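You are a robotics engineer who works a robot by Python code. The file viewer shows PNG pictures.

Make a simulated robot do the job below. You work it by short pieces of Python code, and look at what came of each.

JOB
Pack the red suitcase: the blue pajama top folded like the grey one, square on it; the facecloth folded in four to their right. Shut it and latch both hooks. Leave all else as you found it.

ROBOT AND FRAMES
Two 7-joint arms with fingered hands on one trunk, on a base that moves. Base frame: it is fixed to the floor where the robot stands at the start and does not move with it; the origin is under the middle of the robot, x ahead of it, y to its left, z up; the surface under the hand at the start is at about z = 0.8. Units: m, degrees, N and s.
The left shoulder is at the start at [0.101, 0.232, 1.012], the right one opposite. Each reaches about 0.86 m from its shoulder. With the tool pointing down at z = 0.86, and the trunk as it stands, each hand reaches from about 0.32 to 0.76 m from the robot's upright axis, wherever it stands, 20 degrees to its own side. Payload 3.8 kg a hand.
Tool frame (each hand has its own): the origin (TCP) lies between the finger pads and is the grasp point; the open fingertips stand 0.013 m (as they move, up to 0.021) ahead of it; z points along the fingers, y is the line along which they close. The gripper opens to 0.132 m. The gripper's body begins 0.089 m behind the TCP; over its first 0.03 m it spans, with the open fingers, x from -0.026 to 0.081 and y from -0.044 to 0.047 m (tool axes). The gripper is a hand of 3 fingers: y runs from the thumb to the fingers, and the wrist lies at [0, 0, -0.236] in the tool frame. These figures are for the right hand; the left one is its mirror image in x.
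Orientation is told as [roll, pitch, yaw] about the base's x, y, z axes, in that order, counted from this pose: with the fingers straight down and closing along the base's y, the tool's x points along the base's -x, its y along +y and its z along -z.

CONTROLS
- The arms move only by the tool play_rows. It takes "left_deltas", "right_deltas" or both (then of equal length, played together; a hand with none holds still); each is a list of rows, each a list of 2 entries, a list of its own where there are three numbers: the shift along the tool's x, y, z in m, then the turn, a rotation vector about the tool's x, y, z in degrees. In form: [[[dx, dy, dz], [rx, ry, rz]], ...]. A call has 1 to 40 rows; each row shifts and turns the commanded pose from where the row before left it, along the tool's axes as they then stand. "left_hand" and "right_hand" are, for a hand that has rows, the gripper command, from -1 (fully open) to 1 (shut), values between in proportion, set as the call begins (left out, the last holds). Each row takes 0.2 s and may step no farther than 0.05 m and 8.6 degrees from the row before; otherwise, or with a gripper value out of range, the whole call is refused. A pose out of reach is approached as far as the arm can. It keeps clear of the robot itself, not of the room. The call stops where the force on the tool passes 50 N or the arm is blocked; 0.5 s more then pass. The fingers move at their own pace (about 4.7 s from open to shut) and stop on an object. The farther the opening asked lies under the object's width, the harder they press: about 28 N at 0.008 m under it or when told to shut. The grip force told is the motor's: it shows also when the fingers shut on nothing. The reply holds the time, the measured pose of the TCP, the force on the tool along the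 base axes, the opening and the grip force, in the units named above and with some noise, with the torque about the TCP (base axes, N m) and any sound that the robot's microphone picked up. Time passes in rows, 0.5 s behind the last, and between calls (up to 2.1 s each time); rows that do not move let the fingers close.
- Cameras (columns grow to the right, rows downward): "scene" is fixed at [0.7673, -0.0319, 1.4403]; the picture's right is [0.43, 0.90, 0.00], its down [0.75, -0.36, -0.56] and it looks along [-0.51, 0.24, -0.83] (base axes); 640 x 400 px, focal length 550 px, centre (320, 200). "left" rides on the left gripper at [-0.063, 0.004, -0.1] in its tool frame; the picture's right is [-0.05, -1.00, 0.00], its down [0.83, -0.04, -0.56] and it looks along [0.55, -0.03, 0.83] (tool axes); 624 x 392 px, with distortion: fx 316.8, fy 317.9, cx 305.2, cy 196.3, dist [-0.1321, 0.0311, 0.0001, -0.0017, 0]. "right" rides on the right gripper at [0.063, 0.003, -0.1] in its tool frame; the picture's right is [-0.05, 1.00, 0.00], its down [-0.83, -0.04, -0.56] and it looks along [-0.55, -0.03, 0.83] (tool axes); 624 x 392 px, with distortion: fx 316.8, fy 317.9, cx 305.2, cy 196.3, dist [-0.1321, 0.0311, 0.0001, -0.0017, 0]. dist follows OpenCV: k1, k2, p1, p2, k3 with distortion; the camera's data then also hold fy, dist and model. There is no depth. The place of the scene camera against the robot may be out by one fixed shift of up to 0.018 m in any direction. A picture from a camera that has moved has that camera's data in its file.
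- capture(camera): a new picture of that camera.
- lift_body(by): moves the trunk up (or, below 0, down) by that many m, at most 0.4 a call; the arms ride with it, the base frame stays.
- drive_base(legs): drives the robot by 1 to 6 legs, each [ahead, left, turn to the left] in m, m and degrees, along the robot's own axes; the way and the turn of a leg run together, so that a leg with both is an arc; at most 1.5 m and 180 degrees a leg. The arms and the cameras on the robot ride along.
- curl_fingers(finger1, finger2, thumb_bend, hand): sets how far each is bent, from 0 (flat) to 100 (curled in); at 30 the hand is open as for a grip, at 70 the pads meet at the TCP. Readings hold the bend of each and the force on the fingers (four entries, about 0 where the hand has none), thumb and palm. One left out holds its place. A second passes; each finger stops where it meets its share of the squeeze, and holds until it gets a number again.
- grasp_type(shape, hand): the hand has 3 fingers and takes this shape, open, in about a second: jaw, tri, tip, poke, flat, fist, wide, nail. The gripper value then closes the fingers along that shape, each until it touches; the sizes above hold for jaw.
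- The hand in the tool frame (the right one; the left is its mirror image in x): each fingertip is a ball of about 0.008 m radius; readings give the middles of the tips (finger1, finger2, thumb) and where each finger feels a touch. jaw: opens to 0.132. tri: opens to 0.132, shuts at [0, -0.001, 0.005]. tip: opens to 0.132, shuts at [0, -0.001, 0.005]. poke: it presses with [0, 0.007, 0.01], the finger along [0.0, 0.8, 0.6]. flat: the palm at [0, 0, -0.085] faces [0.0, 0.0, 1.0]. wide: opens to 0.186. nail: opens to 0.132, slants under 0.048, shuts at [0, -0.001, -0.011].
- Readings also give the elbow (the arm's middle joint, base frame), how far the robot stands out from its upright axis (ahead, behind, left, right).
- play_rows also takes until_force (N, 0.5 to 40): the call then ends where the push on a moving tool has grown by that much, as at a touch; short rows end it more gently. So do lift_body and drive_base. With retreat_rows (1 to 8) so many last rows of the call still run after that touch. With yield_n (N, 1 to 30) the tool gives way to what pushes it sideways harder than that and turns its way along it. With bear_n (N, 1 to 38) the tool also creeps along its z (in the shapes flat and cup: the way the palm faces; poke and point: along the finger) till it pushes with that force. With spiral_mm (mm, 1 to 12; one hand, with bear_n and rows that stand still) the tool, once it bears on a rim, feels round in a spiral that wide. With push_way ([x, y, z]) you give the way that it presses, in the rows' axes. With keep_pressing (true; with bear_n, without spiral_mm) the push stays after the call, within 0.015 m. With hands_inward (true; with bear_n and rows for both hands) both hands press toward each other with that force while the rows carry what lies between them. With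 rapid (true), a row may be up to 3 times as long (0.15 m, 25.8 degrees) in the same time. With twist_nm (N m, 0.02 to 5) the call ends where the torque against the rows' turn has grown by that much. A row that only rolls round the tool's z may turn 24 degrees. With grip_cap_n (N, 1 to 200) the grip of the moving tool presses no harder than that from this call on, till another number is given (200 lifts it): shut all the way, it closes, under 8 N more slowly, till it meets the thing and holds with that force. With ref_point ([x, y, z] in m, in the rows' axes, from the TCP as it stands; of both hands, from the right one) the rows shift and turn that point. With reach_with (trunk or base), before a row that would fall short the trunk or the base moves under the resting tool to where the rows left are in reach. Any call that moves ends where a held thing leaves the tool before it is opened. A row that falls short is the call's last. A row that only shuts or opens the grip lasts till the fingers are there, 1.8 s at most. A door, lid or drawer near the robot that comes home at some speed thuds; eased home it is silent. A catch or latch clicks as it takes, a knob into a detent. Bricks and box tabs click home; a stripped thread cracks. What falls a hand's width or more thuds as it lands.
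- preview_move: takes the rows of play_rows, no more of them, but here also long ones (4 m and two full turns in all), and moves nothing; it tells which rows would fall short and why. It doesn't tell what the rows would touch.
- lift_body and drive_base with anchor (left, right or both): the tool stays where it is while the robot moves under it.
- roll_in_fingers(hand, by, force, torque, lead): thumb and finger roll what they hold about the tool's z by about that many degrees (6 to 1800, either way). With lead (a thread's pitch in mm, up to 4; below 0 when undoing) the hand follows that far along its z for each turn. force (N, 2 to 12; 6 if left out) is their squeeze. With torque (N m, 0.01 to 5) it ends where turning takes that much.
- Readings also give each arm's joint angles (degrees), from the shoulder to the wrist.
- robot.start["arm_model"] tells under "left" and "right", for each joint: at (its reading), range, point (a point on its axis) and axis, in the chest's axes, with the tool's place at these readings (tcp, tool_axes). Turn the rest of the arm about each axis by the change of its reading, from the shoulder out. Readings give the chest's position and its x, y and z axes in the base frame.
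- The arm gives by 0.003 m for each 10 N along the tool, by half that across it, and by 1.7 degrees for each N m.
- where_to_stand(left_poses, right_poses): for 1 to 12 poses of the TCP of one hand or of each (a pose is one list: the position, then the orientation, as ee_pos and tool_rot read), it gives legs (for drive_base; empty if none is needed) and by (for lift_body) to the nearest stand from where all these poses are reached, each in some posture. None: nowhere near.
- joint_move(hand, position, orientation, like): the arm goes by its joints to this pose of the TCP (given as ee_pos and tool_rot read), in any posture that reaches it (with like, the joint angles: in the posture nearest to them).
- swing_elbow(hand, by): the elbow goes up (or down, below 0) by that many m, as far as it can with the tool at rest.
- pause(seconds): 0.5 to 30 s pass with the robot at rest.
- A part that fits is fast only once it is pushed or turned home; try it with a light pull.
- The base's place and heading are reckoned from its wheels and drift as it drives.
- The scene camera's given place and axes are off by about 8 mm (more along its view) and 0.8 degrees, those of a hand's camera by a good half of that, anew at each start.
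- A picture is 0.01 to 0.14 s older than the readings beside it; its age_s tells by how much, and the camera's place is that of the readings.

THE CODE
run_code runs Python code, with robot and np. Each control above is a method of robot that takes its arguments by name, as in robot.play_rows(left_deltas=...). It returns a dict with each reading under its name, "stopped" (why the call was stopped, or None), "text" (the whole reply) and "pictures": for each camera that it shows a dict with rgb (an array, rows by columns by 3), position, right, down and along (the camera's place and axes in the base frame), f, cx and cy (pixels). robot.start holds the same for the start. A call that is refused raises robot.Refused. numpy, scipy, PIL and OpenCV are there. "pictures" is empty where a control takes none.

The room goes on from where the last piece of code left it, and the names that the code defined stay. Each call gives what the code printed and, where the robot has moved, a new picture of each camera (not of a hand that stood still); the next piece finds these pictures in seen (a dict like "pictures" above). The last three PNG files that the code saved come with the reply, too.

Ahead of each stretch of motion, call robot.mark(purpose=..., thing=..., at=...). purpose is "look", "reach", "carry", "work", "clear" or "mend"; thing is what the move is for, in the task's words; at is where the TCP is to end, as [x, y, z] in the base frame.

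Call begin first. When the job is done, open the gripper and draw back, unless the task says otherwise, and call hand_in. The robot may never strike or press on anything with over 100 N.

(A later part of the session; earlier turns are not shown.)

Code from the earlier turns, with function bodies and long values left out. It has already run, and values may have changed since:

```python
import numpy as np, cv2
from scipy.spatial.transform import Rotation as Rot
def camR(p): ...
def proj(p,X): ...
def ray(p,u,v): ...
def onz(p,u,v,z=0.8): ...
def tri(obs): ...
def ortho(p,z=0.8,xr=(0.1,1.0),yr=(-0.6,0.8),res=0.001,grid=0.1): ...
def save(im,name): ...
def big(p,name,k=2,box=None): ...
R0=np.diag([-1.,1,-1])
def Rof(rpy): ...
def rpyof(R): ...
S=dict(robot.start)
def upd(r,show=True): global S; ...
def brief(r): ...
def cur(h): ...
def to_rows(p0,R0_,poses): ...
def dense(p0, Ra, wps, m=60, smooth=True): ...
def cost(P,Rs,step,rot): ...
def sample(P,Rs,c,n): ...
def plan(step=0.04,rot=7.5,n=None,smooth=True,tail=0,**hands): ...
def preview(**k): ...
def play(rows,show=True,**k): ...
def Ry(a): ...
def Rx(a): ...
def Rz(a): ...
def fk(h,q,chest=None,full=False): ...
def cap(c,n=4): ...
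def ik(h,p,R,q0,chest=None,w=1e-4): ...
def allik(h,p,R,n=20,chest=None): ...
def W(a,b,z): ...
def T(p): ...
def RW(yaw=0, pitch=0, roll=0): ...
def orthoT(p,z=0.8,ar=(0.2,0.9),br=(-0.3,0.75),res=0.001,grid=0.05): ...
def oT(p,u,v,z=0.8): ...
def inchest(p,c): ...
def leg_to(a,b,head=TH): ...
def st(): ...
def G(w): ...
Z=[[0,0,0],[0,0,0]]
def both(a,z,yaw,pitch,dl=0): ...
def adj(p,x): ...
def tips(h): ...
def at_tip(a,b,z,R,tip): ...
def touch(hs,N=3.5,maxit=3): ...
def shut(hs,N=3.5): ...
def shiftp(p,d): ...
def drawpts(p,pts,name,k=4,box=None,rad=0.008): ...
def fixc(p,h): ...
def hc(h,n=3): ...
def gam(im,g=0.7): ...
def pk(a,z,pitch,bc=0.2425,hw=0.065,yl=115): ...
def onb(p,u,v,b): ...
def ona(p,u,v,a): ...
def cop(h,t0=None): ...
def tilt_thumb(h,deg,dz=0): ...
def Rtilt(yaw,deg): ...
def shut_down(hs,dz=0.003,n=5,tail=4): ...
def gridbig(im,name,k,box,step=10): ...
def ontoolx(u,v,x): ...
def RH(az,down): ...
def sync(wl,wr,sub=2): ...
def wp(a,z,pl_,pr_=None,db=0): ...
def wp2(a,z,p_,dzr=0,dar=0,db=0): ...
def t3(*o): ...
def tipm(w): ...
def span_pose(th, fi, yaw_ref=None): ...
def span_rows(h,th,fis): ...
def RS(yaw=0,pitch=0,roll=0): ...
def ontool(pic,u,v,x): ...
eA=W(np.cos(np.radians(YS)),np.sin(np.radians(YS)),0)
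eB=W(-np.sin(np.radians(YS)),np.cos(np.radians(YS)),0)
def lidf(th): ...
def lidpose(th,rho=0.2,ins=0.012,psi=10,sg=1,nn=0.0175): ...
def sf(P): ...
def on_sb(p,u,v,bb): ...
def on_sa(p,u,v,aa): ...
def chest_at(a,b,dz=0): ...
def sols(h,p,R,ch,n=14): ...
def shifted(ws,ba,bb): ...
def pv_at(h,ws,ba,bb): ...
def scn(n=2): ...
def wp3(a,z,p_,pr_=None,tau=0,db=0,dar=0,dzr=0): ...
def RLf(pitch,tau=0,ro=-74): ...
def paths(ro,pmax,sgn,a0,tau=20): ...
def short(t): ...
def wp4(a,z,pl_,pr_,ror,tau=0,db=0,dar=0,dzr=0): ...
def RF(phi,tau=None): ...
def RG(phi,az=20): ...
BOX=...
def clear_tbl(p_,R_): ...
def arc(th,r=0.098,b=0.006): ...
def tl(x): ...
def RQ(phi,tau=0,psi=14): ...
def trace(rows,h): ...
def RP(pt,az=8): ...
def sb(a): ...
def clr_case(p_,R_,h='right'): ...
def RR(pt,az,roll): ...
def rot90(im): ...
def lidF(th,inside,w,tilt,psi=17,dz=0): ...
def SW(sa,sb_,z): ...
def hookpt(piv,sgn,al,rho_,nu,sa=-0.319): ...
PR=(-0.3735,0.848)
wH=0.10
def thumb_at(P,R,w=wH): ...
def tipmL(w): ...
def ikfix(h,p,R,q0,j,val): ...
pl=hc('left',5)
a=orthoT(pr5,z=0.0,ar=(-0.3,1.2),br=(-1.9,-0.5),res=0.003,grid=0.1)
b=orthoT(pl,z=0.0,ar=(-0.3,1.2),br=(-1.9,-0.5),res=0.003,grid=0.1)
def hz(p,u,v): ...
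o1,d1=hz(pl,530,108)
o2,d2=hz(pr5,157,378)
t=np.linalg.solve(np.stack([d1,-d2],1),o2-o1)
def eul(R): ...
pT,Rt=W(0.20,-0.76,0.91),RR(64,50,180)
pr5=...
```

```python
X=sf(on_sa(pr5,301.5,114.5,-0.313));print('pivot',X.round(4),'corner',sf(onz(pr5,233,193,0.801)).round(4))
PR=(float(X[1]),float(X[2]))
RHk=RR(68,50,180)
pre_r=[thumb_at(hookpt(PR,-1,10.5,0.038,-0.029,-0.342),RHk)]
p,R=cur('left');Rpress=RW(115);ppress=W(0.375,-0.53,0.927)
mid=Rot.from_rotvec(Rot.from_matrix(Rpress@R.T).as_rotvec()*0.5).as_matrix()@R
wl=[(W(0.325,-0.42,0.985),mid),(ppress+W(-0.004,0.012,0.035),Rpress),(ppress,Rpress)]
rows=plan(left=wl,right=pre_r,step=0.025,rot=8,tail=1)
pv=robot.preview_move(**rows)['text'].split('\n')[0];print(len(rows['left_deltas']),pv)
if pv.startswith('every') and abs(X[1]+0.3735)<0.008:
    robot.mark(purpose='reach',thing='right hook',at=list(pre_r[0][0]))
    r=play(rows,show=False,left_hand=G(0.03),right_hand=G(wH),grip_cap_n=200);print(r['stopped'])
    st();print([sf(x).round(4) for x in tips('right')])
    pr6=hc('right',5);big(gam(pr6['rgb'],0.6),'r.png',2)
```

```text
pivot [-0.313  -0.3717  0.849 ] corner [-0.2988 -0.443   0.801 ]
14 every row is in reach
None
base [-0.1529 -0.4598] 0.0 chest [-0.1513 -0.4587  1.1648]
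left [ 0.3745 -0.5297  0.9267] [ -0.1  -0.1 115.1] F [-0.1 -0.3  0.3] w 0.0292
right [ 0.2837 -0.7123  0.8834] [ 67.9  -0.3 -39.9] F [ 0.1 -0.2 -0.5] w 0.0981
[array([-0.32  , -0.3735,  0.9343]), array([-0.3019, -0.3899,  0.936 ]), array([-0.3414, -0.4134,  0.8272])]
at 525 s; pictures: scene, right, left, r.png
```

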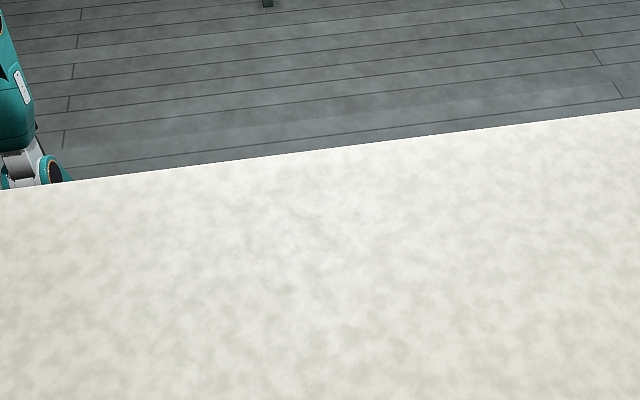

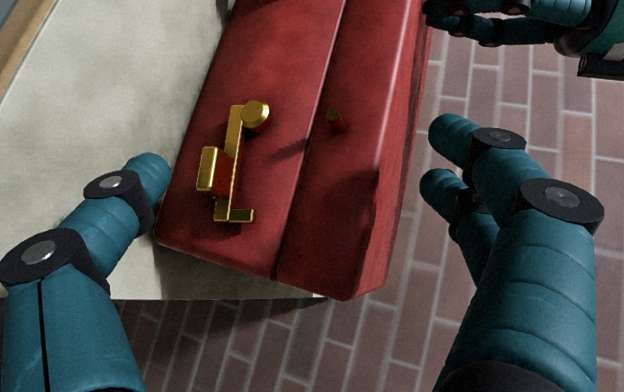

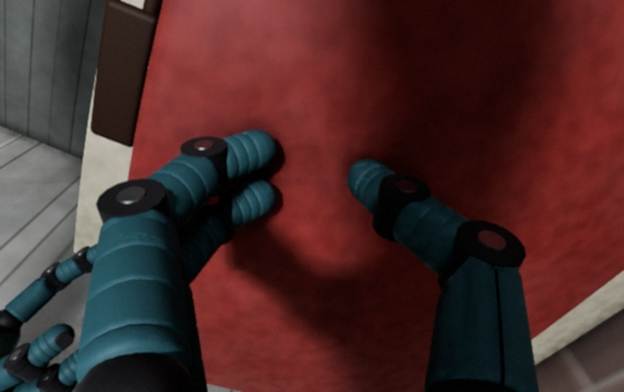

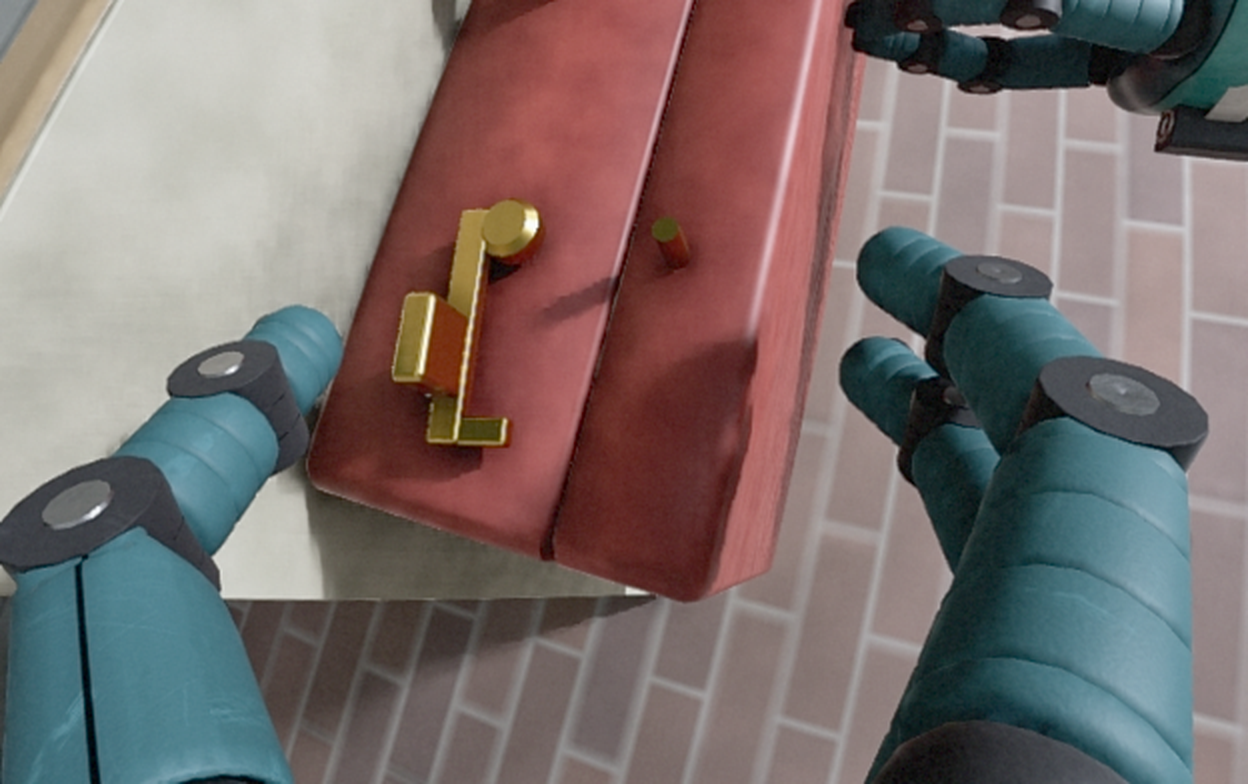

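```python
def s3(*o):
    X,e=tri(list(o));return sf(X).round(4),np.round(e,4)
print('pivot',s3((pr5,301.5,114.5),(pr6,254.5,114)))
print('pin',s3((pr5,348,117),(pr6,333,115)))
print('tab lo out',s3((pr5,267.5,158),(pr6,196.5,190)))
print('tab lo in',s3((pr5,270.7,133),(pr6,203,147)))
print('arm lo out',s3((pr5,274.5,178),(pr6,213.5,221)))
print('thumb px',proj(pr6,tips('right')[2]))
```

```text
pivot (array([-0.3212, -0.3756,  0.8534]), array([0., 0.]))
pin (array([-0.3224, -0.3736,  0.8901]), array([0.0003, 0.0003]))
tab lo out (array([-0.3264, -0.4151,  0.8401]), array([0.0001, 0.0001]))
tab lo in (array([-0.326 , -0.3956,  0.8358]), array([0.0001, 0.0001]))
arm lo out (array([-0.3107, -0.4254,  0.8419]), array([0., 0.]))
thumb px [150.9729 171.0214]
at 525 s; pictures: none, as the robot has not moved
```

```python
PR=(-0.3756,0.853)
robot.mark(purpose='work',thing='suitcase lid (hold down)',at=list(cur('left')[0]-np.array([0,0,0.004])))
r=upd(robot.play_rows(left_deltas=[Z]*4,bear_n=15,keep_pressing=True),False);print(r['stopped'],S['left_contact_force'],T(cur('left')[0]).round(4))
def hk(piv,sgn,al,R,nu=-0.029): return thumb_at(hookpt(piv,sgn,al,0.031-0.005*al/100,nu,-0.318),R)
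w=[hk(PR,-1,12.4,RHk,-0.033)]
robot.mark(purpose='reach',thing='right hook',at=list(w[-1][0]))
r=play(plan(right=w,step=0.008),show=False);print(r['stopped'],S['right_contact_force'],sf(tips('right')[2]).round(4))
if np.linalg.norm(S['right_contact_force'])<4:
    w=[hk(PR,-1,al,RHk) for al in(14,25,38,52,65)]
    robot.mark(purpose='work',thing='right hook (latch)',at=list(w[-1][0]))
    r=play(plan(right=w,step=0.004),show=False,until_force=20);print(r['stopped'],T(S['right_contact_force']).round(1),S['right_finger forces'],S['left_contact_force'],sf(tips('right')[2]).round(4))
    print(r['text'][-400:])
pr7=hc('right',5);big(gam(pr7['rgb'],0.6),'r.png',3,(40,20,440,320))
```

```text
None [-2.1, 2.8, 17.4] [ 0.3742 -0.5301  0.9253]
None [0.2, -0.3, -0.8] [-0.3167 -0.4108  0.8274]
None [ 0.1 -2.7 -3.7] [0.0, 0.0, 0.0, 0.0, 3.4, 0.0] [-1.0, 2.9, 14.5] [-0.3161 -0.4144  0.866 ]
-83.8, 118.3, 50.1, 18.3, 24.2]
right_elbow: [-0.2948, -0.964, 1.201]
right joints allow a turn about the tool's z of: [160.0, -300.0]
trunk travel left (down, up): [-0.46, 0.022]
robot x, y, heading: [-0.2716, -0.4013, -15.7]
stands out: [0.59, 0.28, 0.31, 0.62]
chest position: [-0.271, -0.4002, 1.1649]
chest axes: [[0.9399, -0.2601, -0.2212], [0.2667, 0.9638, -0.0001], [0.2133, -0.0589, 0.9752]]
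at 531 s; pictures: scene, right, r.png
```

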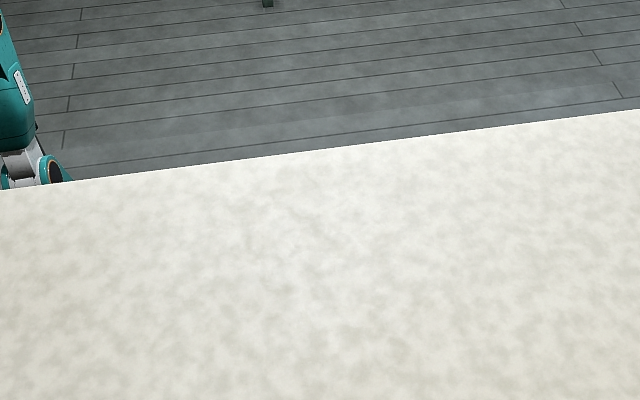

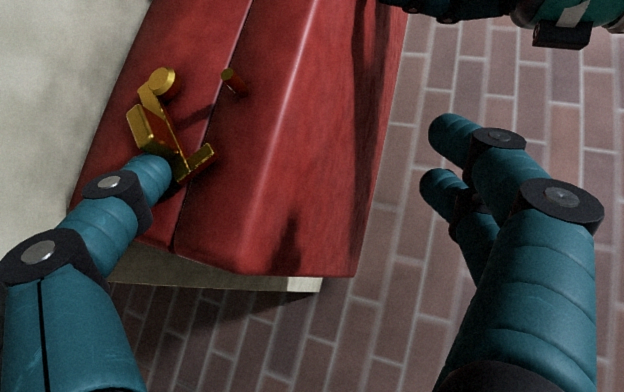

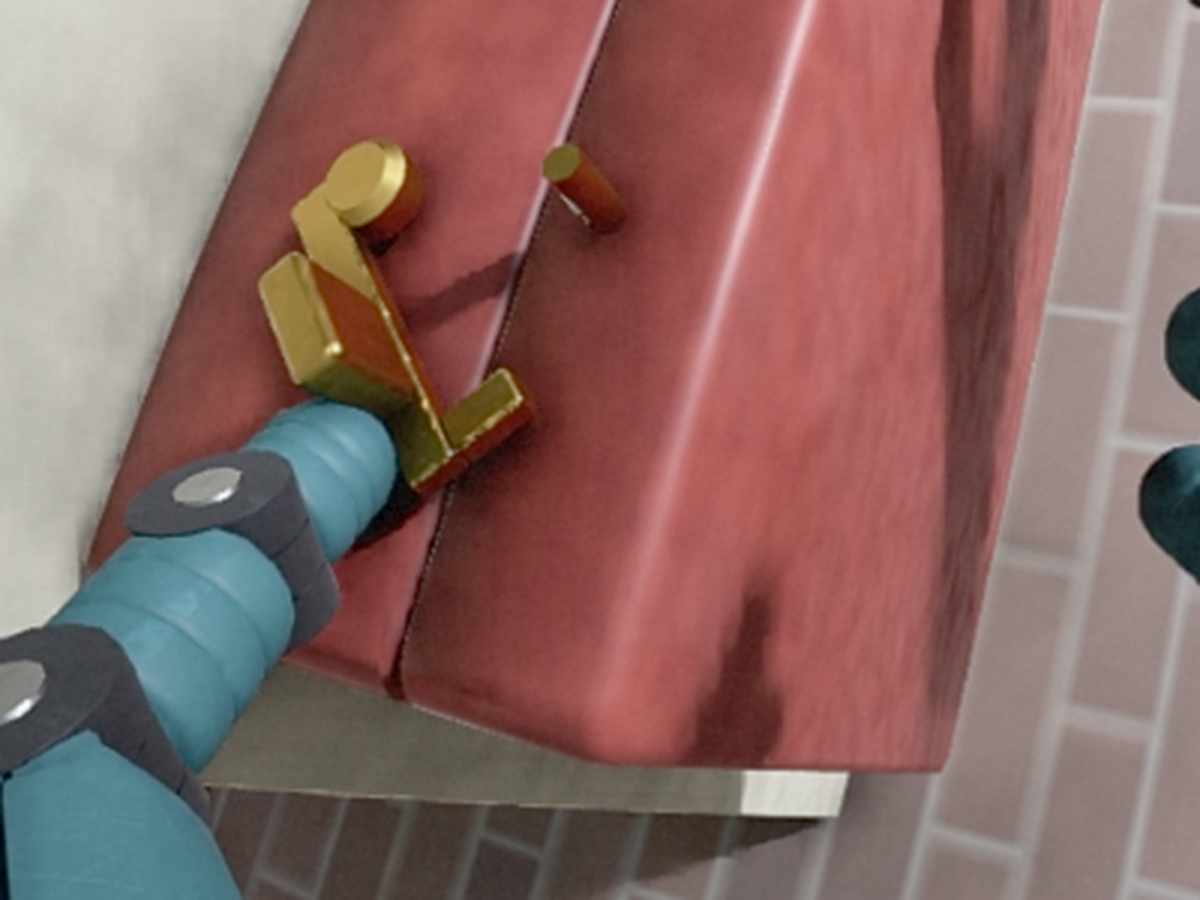

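```python
print('pivot',s3((pr6,254.5,114),(pr7,160,80.7)),'pin',s3((pr6,333,115),(pr7,227.3,74)))
a=sf(on_sa(pr7,137.3,91,-0.311));b=sf(on_sa(pr7,176.5,183.5,-0.311));print(a.round(4),b.round(4),np.degrees(np.arctan2(b[2]-a[2],-(b[1]-a[1]))))
a=sf(on_sa(pr7,126.5,114,-0.326));b=sf(on_sa(pr7,138.7,147.5,-0.326));print(a.round(4),b.round(4),np.degrees(np.arctan2(b[2]-a[2],-(b[1]-a[1]))))
print('beak tip',sf(on_sa(pr7,207,143,-0.311)).round(4),sf(on_sa(pr7,214,153,-0.311)).round(4),'thumb',sf(tips('right')[2]).round(4))
```

```text
pivot (array([-0.3122, -0.3712,  0.8476]), array([0.0002, 0.0002])) pin (array([-0.3165, -0.3702,  0.8879]), array([0.0002, 0.0002]))
[-0.311  -0.3759  0.8336] [-0.311  -0.4164  0.876 ] 46.3858322033614
[-0.326  -0.3948  0.8528] [-0.326  -0.408   0.8664] 45.9458718953415
beak tip [-0.311  -0.398   0.8846] [-0.311  -0.4017  0.8894] thumb [-0.3161 -0.4144  0.866 ]
at 531 s; pictures: none, as the robot has not moved
```

```python
PR=(-0.3712,0.8476)
def hk2(piv,sgn,al,R,rho_=0.031,nu=-0.0215,sa=-0.319): return thumb_at(hookpt(piv,sgn,al,rho_,nu,sa),R)
w=[hk2(PR,-1,48,RHk,0.038,-0.0225),hk2(PR,-1,56,RHk,0.033,-0.022)]+[hk2(PR,-1,al,RHk,0.031-0.003*(al-65)/35) for al in(66,76,86,94,102)]
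robot.mark(purpose='work',thing='right hook (latch)',at=list(w[-1][0]))
r=play(plan(right=w,step=0.003),show=False,until_force=12);print(r['stopped'],T(S['right_contact_force']).round(1),S['right_finger forces'],S['left_contact_force'],sf(tips('right')[2]).round(4))
print([k for k in r if k not in('text','pictures') and not k.startswith(('left_','right_'))]);print([l for l in r['text'].split('\n') if any(s in l.lower() for s in('sound','click','heard','thud','stopp'))])
pr8=hc('right',5);big(gam(pr8['rgb'],0.6),'r.png',3,(40,20,440,320))
```

```text
None [ 2.2 -7.  -0.8] [0.0, 0.0, 0.1, 0.0, 6.9, 0.0] [-1.1, 3.0, 15.5] [-0.3183 -0.3891  0.8793]
['stopped', 'clock', "right joints allow a turn about the tool's z of", 'trunk travel left (down, up)', 'robot x, y, heading', 'stands out', 'chest position', 'chest axes']
[]
at 534 s; pictures: scene, right, r.png
```

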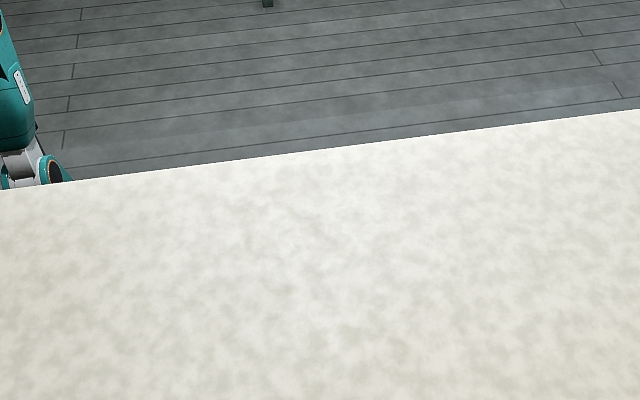

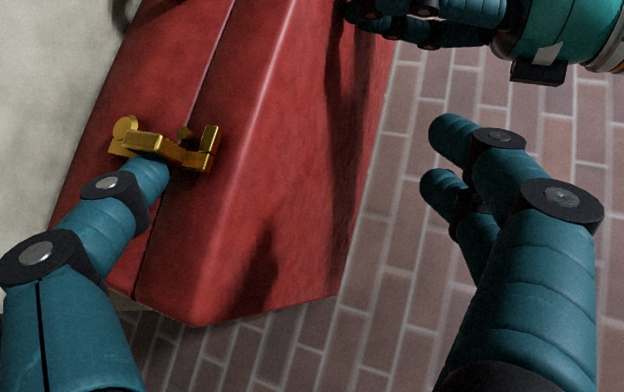

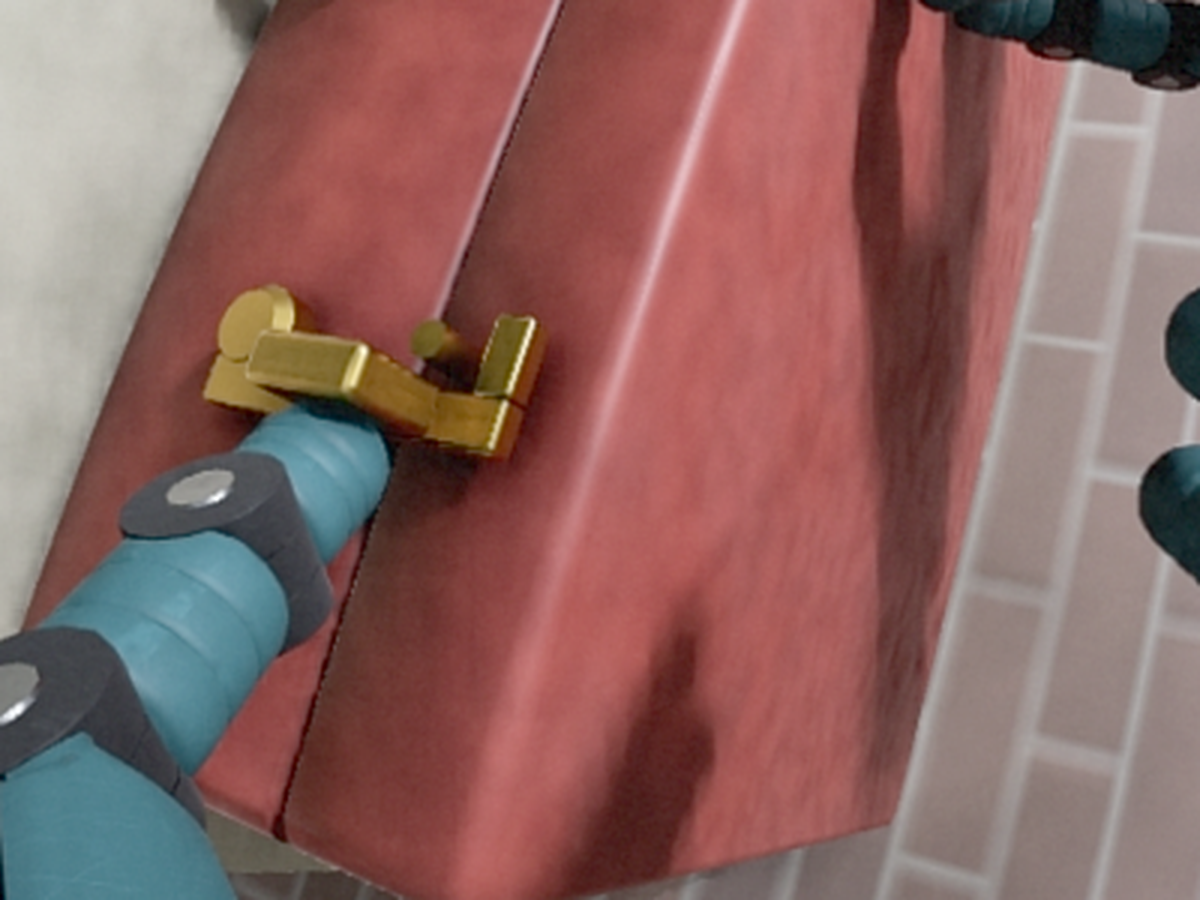

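```python
def ang(p,u1,v1,u2,v2,sa,sgn):
    a=sf(on_sa(p,u1,v1,sa));b=sf(on_sa(p,u2,v2,sa));return a.round(4),b.round(4),round(float(np.degrees(np.arctan2(b[2]-a[2],sgn*(b[1]-a[1])))),1)
print(ang(pr8,107.7,152.3,204,171,-0.311,-1),'pin',sf(on_sa(pr8,182.5,133,-0.3165)).round(4),'pivot',sf(on_sa(pr8,122,127.5,-0.313)).round(4))
p,R=cur('right')
w=[(p+eB*0.006,R)]
r=play(plan(right=w,step=0.0012),show=False,until_force=9);print(r['stopped'],T(S['right_contact_force']).round(1),S['right_finger forces'],T(S['left_contact_force']).round(1),sf(tips('right')[2]).round(4))
print([l for l in r['text'].split('\n') if any(s in l.lower() for s in('sound','click','heard','thud','stopp'))])
pr9=hc('right',5);big(gam(pr9['rgb'],0.6),'r.png',6,(80,90,260,220))
```

```text
(array([-0.311 , -0.3821,  0.8412]), array([-0.311 , -0.3825,  0.9002]), 89.6) pin [-0.3165 -0.3699  0.8883] pivot [-0.313  -0.3696  0.8474]
None [  0.9 -11.2   0.9] [0.0, 0.0, 0.1, 0.1, 11.1, 0.0] [-1.6  3.6 14.5] [-0.3193 -0.3856  0.8791]
[]
at 536 s; pictures: scene, right, r.png
```

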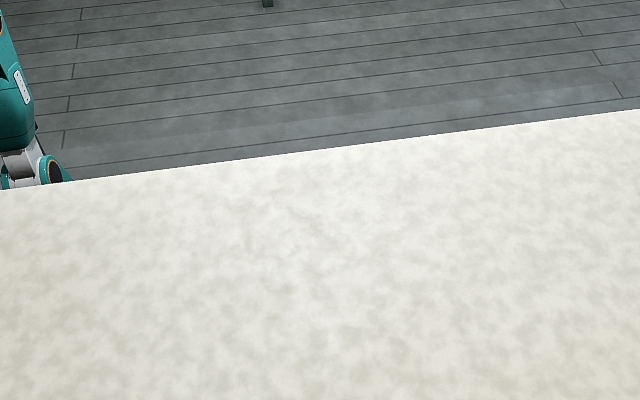

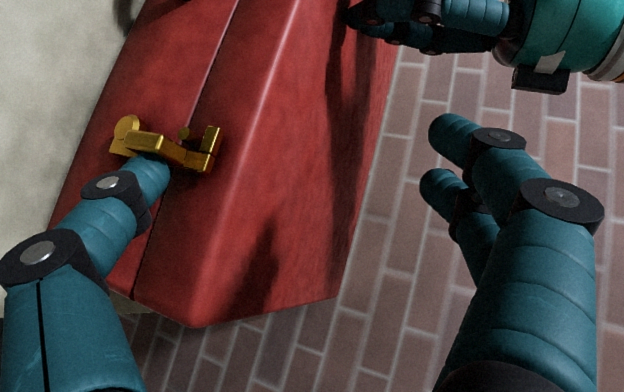

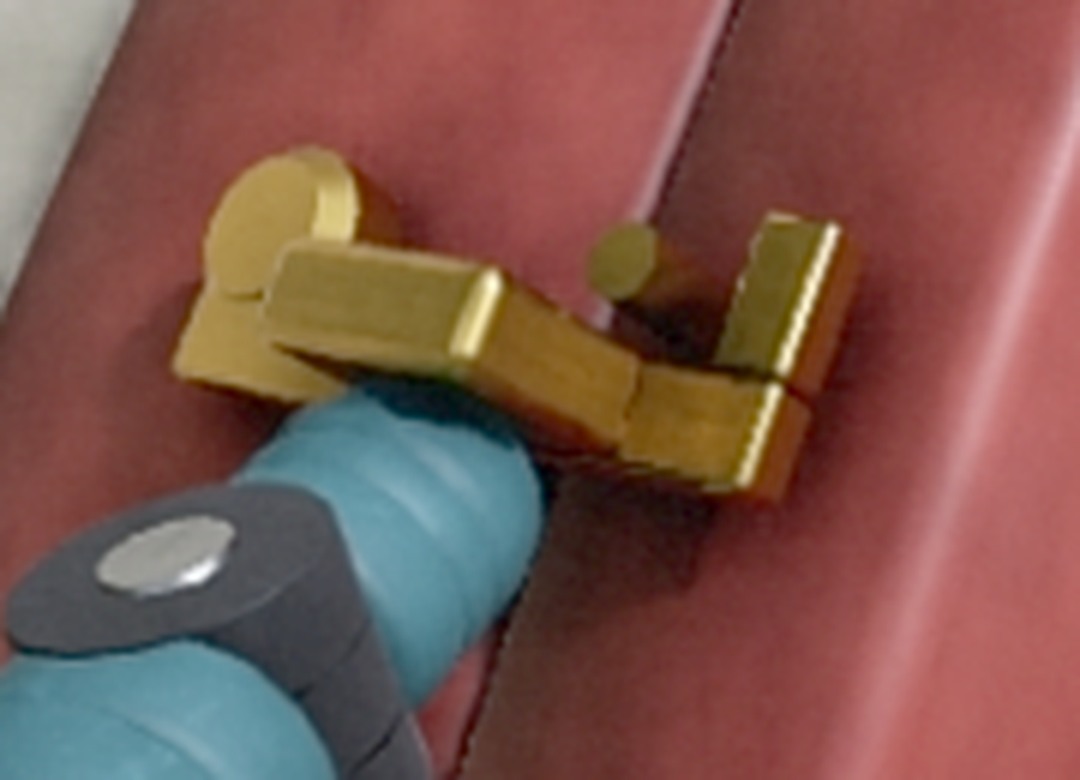

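```python
def case_d(q):
    a,b,z=sf(q);m=np.linalg.norm([max(0,-0.304-a,a-0.0),max(0,-0.44-b,b-0.003),max(0,z-0.912)])
    for (a0,b0,b1,z0,z1) in((-0.352,-0.285,-0.155,0.83,0.85),(-0.328,-0.39,-0.36,0.84,0.902),(-0.328,-0.08,-0.012,0.832,0.892),(-0.32,-0.255,-0.185,0.89,0.912)):
        m=min(m,np.linalg.norm([max(0,a0-a,a+0.3),max(0,b0-b,b-b1),max(0,z0-z,z-z1)]))
    return m
def hand_pts(h,p_,R_,w):
    f_,t_=tipm(w);s=[-1,1,1] if h=='right' else 1
    P=[(p_+R_@(f_+[d,0,0]),0.008) for d in(-0.012,0.012)]+[(p_+R_@t_,0.008)]
    P+=[(p_+R_@np.array([d,0.038+w*0.19,-0.047]),0.012) for d in(-0.012,0.012)]+[(p_+R_@np.array([0,-0.04-w*0.19,-0.047]),0.012)]
    return P+[(p_+R_@(np.array(c)*s),0) for c in BOX[:56]]
def hclr(h,p_,R_,w): return round(min(case_d(q)-r_ for q,r_ in hand_pts(h,p_,R_,w)),3)
def part(Ra,Rb,t): return Rot.from_rotvec(Rot.from_matrix(Rb@Ra.T).as_rotvec()*t).as_matrix()@Ra
pL,RL_=cur('left');pR,RR_=cur('right')
RHl=RR(68,-44,180);PL=(-0.0655,0.8476)
pre_l=thumb_at(hookpt(PL,1,10.5,0.040,-0.026,-0.348),RHl)
wl=[(pL+np.array([0,0,0.03]),RL_),(W(0.32,-0.42,0.99),part(RL_,RHl,0.45)),(W(0.255,-0.335,0.965),part(RL_,RHl,0.88)),(pre_l[0]+W(-0.02,0.015,0.025),RHl),pre_l]
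Rpr=RW(-45);ppr=W(0.375,-0.57,0.9285)
wr=[(pR-eB*0.014-eA*0.004,RR_),(pR-eB*0.024-eA*0.012+np.array([0,0,0.045]),part(RR_,Rpr,0.15)),(W(0.335,-0.66,0.99),part(RR_,Rpr,0.6)),(ppr+W(-0.005,-0.015,0.035),Rpr),(ppr,Rpr)]
rows=plan(left=wl,right=wr,step=0.025,rot=8,tail=1)
pv=robot.preview_move(**rows)['text'].split('\n')[0];print(len(rows['left_deltas']),pv)
for i,((a,Ra),(b,Rb)) in enumerate(zip(trace(rows,'left'),trace(rows,'right'))):
    wl_=min(0.10,0.03+0.0056*(i+1));wr_=max(0.03,0.1-0.0056*(i+1))
    A=hand_pts('left',a,Ra,wl_);B=hand_pts('right',b,Rb,wr_)
    print(i,hclr('left',a,Ra,wl_),hclr('right',b,Rb,wr_),round(min(np.linalg.norm(x-y)-r1-r2 for x,r1 in A for y,r2 in B),3),end=' | ')
arc_l=[hk2(PL,1,al,RHl) for al in(10,30,50,70,90,102)]
print(robot.preview_move(**plan(left=wl+arc_l,step=0.04,rot=12,smooth=False))['text'].split('\n')[0])
```

```text
20 every row is in reach
0 0.024 -0.001 0.086 | 1 0.035 0.006 0.104 | 2 0.037 0.018 0.121 | 3 0.04 0.03 0.137 | 4 0.042 0.033 0.145 | 5 0.043 0.035 0.149 | 6 0.044 0.038 0.154 | 7 0.044 0.042 0.162 | 8 0.039 0.046 0.169 | 9 0.031 0.051 0.174 | 10 0.022 0.052 0.177 | 11 0.013 0.05 0.17 | 12 0.009 0.048 0.165 | 13 0.016 0.046 0.164 | 14 0.018 0.043 0.165 | 15 0.018 0.039 0.165 | 16 0.026 0.029 0.167 | 17 0.024 0.016 0.163 | 18 0.012 0.003 0.148 | 19 0.012 0.003 0.148 | every row is in reach
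at 536 s; pictures: scene
```

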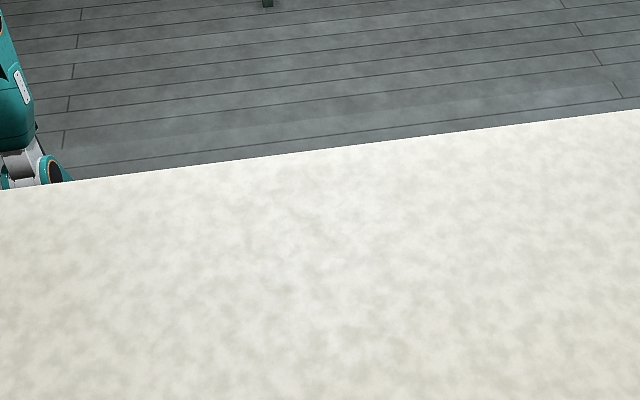

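```python
wl=[(pL+np.array([0,0,0.03]),RL_),(W(0.315,-0.42,0.995),part(RL_,RHl,0.45)),(W(0.243,-0.335,0.975),part(RL_,RHl,0.88)),(pre_l[0]+W(-0.022,0.015,0.025),RHl),pre_l]
wr[0]=(pR-eB*0.018-eA*0.004,RR_)
rows=plan(left=wl,right=wr,step=0.025,rot=8,tail=1)
pv=robot.preview_move(**rows)['text'].split('\n')[0];print(len(rows['left_deltas']),pv)
print([hclr('left',a,Ra,min(0.10,0.03+0.0056*(i+1))) for i,(a,Ra) in enumerate(trace(rows,'left'))])
if pv.startswith('every'):
    robot.mark(purpose='reach',thing='left hook',at=list(pre_l[0]))
    r=play(rows,show=False,left_hand=G(wH),right_hand=G(0.03));print(r['stopped']);st();print([sf(x).round(4) for x in tips('left')])
    pl1=hc('left',5);big(gam(pl1['rgb'],0.6),'l.png',2)
```

```text
20 every row is in reach
[np.float64(0.024), np.float64(0.035), np.float64(0.039), np.float64(0.042), np.float64(0.045), np.float64(0.047), np.float64(0.048), np.float64(0.049), np.float64(0.044), np.float64(0.036), np.float64(0.028), np.float64(0.021), np.float64(0.023), np.float64(0.03), np.float64(0.032), np.float64(0.027), np.float64(0.031), np.float64(0.025), np.float64(0.012), np.float64(0.012)]
None
base [-0.1529 -0.4598] 0.0 chest [-0.1509 -0.4586  1.1641]
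left [ 0.2575 -0.3474  0.8787] [  68.1    0.2 -134.2] F [ 0.1 -0.4  0.7] w 0.099
right [ 0.3746 -0.5644  0.9312] [  1.1   1.2 -45. ] F [ 0.2  0.4 -0.4] w 0.0299
[array([-0.3268, -0.0622,  0.9308]), array([-0.3089, -0.0452,  0.931 ]), array([-0.3473, -0.0213,  0.8228])]
at 541 s; pictures: scene, right, left, l.png
```

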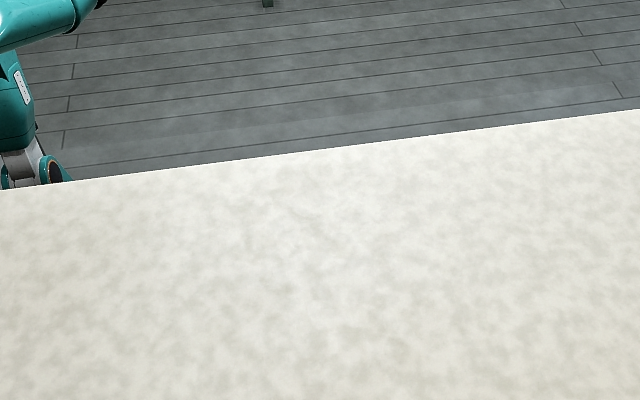

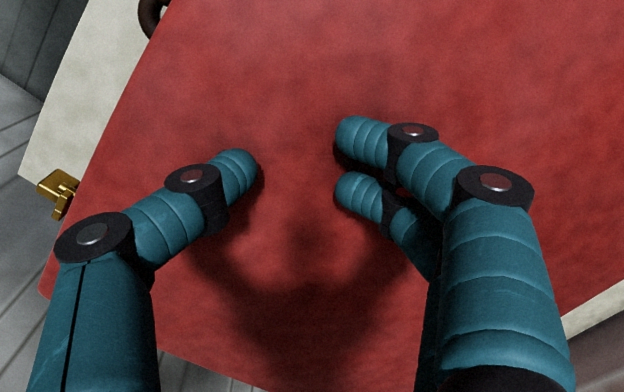

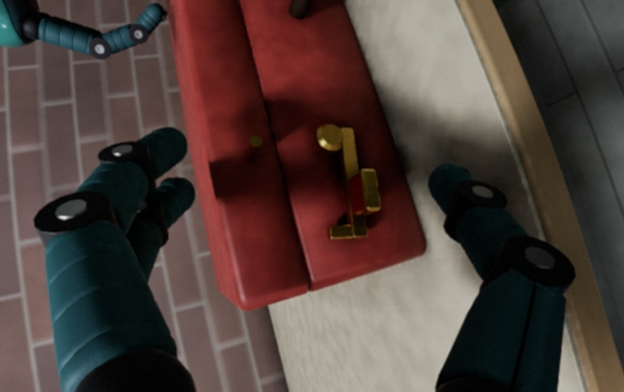

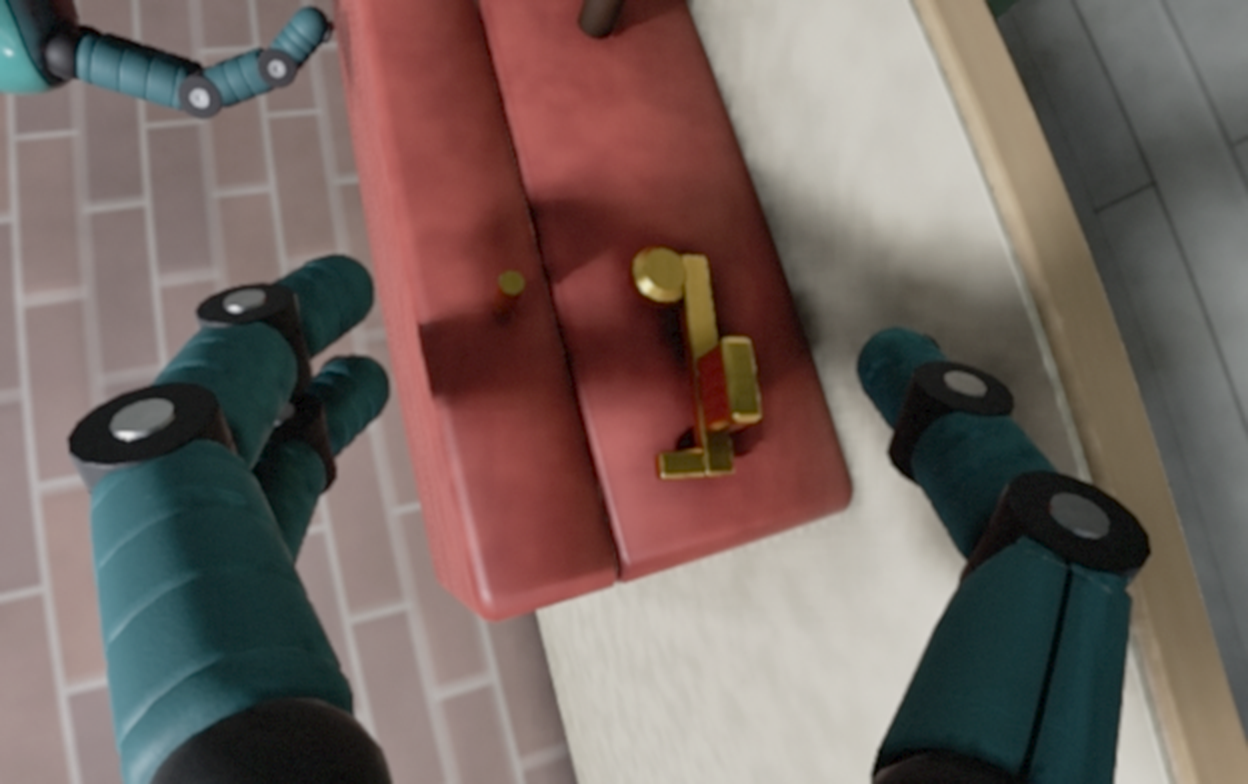

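```python
print('bottom',sf(onz(pl1,425,247,0.801)).round(4),sf(onz(pl1,346,2,0.801)).round(4),'seam',sf(onz(pl1,308,275,0.875)).round(4),sf(onz(pl1,240,2,0.875)).round(4))
print('pivot',s3((pl1,329.5,136.5),(pl,223.5,84.5)),'pin',s3((pl1,255.5,141.5),(pl,263,115.5)))
for sa in(-0.311,-0.313,-0.316):
    pv_=sf(on_sa(pl1,329.5,136.5,sa));pn=sf(on_sa(pl1,255.5,141.5,sa-0.0035));print(sa,pv_.round(4),pn.round(4),round(pn[2]-pv_[2],4))
print('arm',ang(pl1,354,127.5,367,236,-0.311,1),'tab',ang(pl1,374.5,169,381,209,-0.326,1))
gridbig(pl1['rgb'],'l.png',6,(240,110,400,250))
```

```text
bottom [-0.2892  0.0015  0.801 ] [-0.291  -0.1714  0.801 ] seam [-0.2921 -0.0016  0.875 ] [-0.2869 -0.1718  0.875 ]
pivot (array([-0.311 , -0.0651,  0.8557]), array([0.0027, 0.0027])) pin (array([-0.3164, -0.0652,  0.8948]), array([0.0039, 0.0039]))
-0.311 [-0.311  -0.0637  0.8534] [-0.3145 -0.064   0.8909] 0.0375
-0.313 [-0.313  -0.0629  0.8544] [-0.3165 -0.0632  0.8914] 0.037
-0.316 [-0.316  -0.0617  0.8559] [-0.3195 -0.0619  0.8921] 0.0361
arm (array([-0.311 , -0.0671,  0.8384]), array([-0.311 , -0.0127,  0.8483]), 10.3) tab (array([-0.326 , -0.04  ,  0.8438]), array([-0.326 , -0.0221,  0.8464]), 8.3)
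at 541 s; pictures: l.png
```

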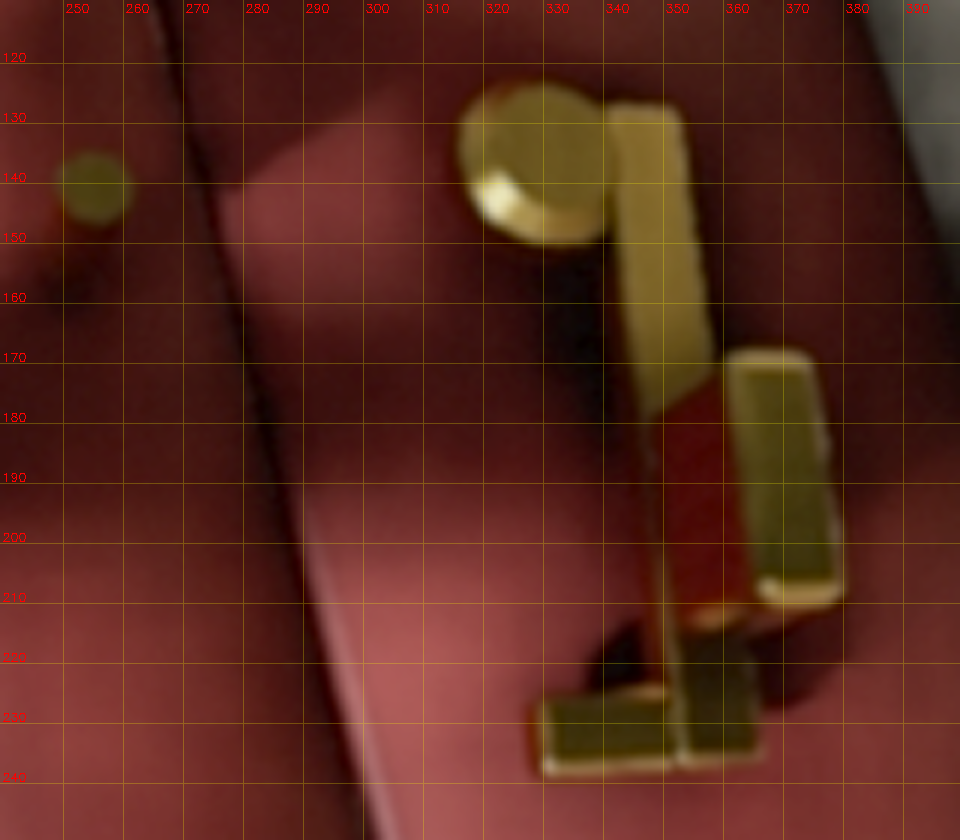

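```python
X=sf(on_sa(pl1,329.5,136.5,-0.304));print(X.round(4),ang(pl1,354,127.5,367,236,-0.302,1),ang(pl1,374.5,169,381,209,-0.317,1))
PL=(float(X[1]),float(X[2]));SA=-0.310
robot.mark(purpose='work',thing='suitcase lid (hold down)',at=list(cur('right')[0]-np.array([0,0,0.006])))
r=upd(robot.play_rows(right_deltas=[Z]*5,bear_n=22,keep_pressing=True),False);print(r['stopped'],T(S['right_contact_force']).round(1),T(cur('right')[0]).round(4))
w=[hk2(PL,1,10,RHl,0.033,-0.0265,SA)]
robot.mark(purpose='reach',thing='left hook',at=list(w[-1][0]))
r=play(plan(left=w,step=0.009),show=False);print(r['stopped'],T(S['left_contact_force']).round(1),sf(tips('left')[2]).round(4))
if np.linalg.norm(S['left_contact_force'])<4 and S['right_contact_force'][2]>12:
    w=[hk2(PL,1,al,RHl,0.033-0.004*al/90,-0.0215,SA) for al in(14,26,39,52,65,78)]
    robot.mark(purpose='work',thing='left hook (latch)',at=list(w[-1][0]))
    r=play(plan(left=w,step=0.004),show=False,until_force=15);print(r['stopped'],T(S['left_contact_force']).round(1),S['left_finger forces'],T(S['right_contact_force']).round(1),sf(tips('left')[2]).round(4))
pl2=hc('left',5);gridbig(pl2['rgb'],'l.png',4,(300,40,560,260),20)
```

```text
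[-0.304  -0.0665  0.8498] (array([-0.302 , -0.071 ,  0.8328]), array([-0.302 , -0.0128,  0.8433]), 10.3) (array([-0.317 , -0.0423,  0.8379]), array([-0.317 , -0.023 ,  0.8407]), 8.3)
None [-2.  -2.8 25.3] [ 0.3744 -0.5643  0.9259]
None [-0.2 -0.1  0.5] [-0.3086 -0.0296  0.8299]
None [-0.2  2.3 -1.4] [0.0, 0.1, 0.0, 0.1, 3.3, 0.0] [-1.2 -0.9 22.5] [-0.3099 -0.0383  0.8751]
at 548 s; pictures: scene, right, left, l.png
```

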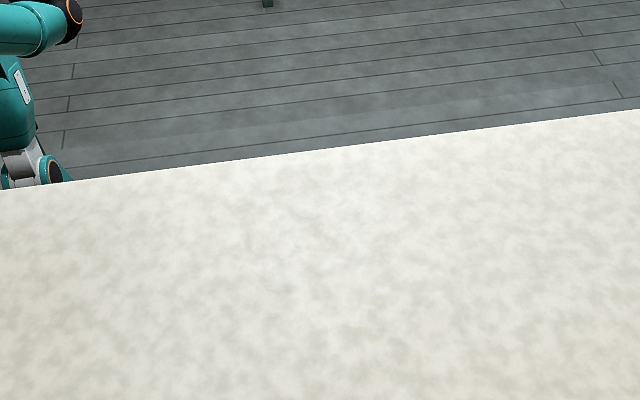

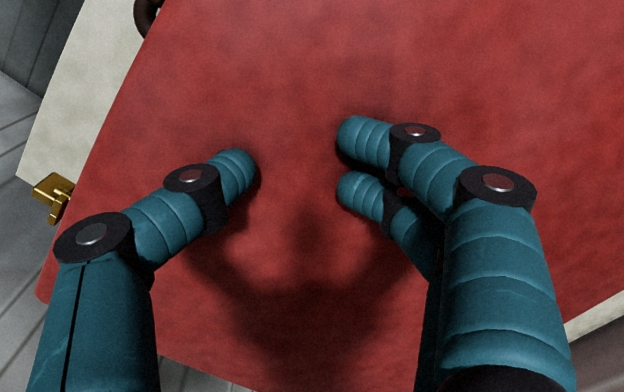

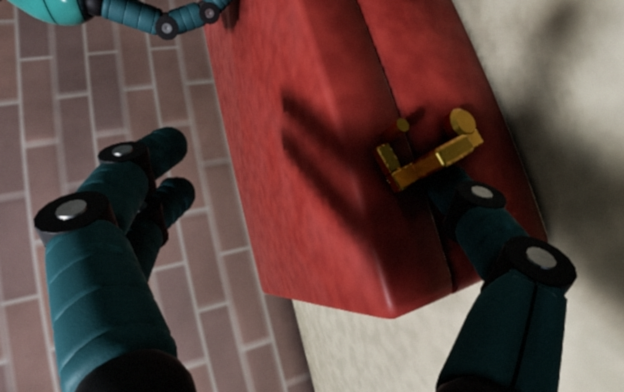

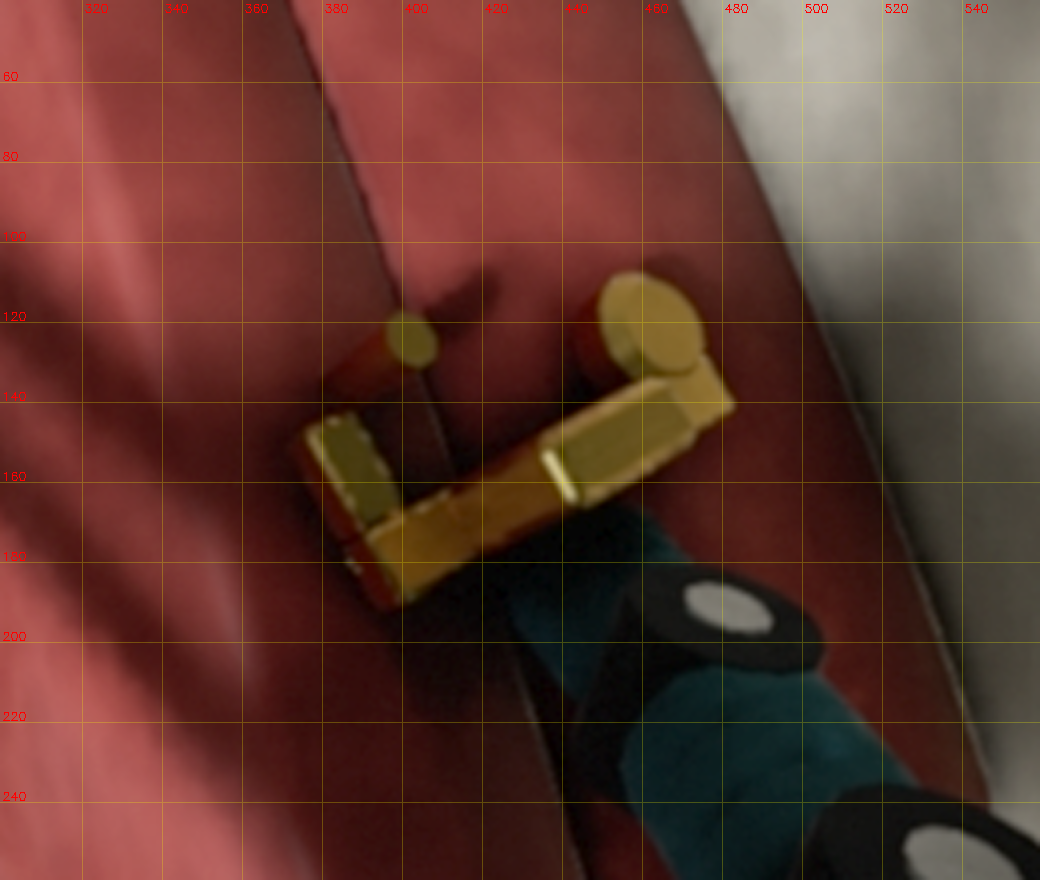

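```python
print(ang(pl2,483,141,400,190.5,-0.302,1),sf(on_sa(pl2,463.5,120,-0.304)).round(4),sf(on_sa(pl2,402.5,124.5,-0.3075)).round(4))
w=[hk2(PL,1,al,RHl,0.029,-0.0215,SA) for al in(86,94,102,108)]
robot.mark(purpose='work',thing='left hook (latch)',at=list(w[-1][0]))
r=play(plan(left=w,step=0.002),show=False,until_force=7);print(r['stopped'],T(S['left_contact_force']).round(1),S['left_finger forces'],T(S['right_contact_force']).round(1),sf(tips('left')[2]).round(4))
print([l for l in r['text'].split('\n') if any(s in l.lower() for s in('sound','click','heard','thud'))])
pl3=hc('left',5);gridbig(pl3['rgb'],'l.png',4,(300,40,560,260),20)
```

```text
(array([-0.302 , -0.0583,  0.8389]), array([-0.302 , -0.0429,  0.8956]), 74.8) [-0.304  -0.0692  0.8493] [-0.3075 -0.0683  0.8887]
stopped in row 8 (left hand): the force on the tool changed by as much as was asked; the commanded pose now lies on the row's line, as far along as the tool got [-0.7  3.5 -1.4] [0.1, 0.0, 0.0, 0.0, 4.3, 0.0] [-1.5 -1.2 22. ] [-0.3096 -0.0455  0.8811]
[]
at 550 s; pictures: scene, left, l.png
```

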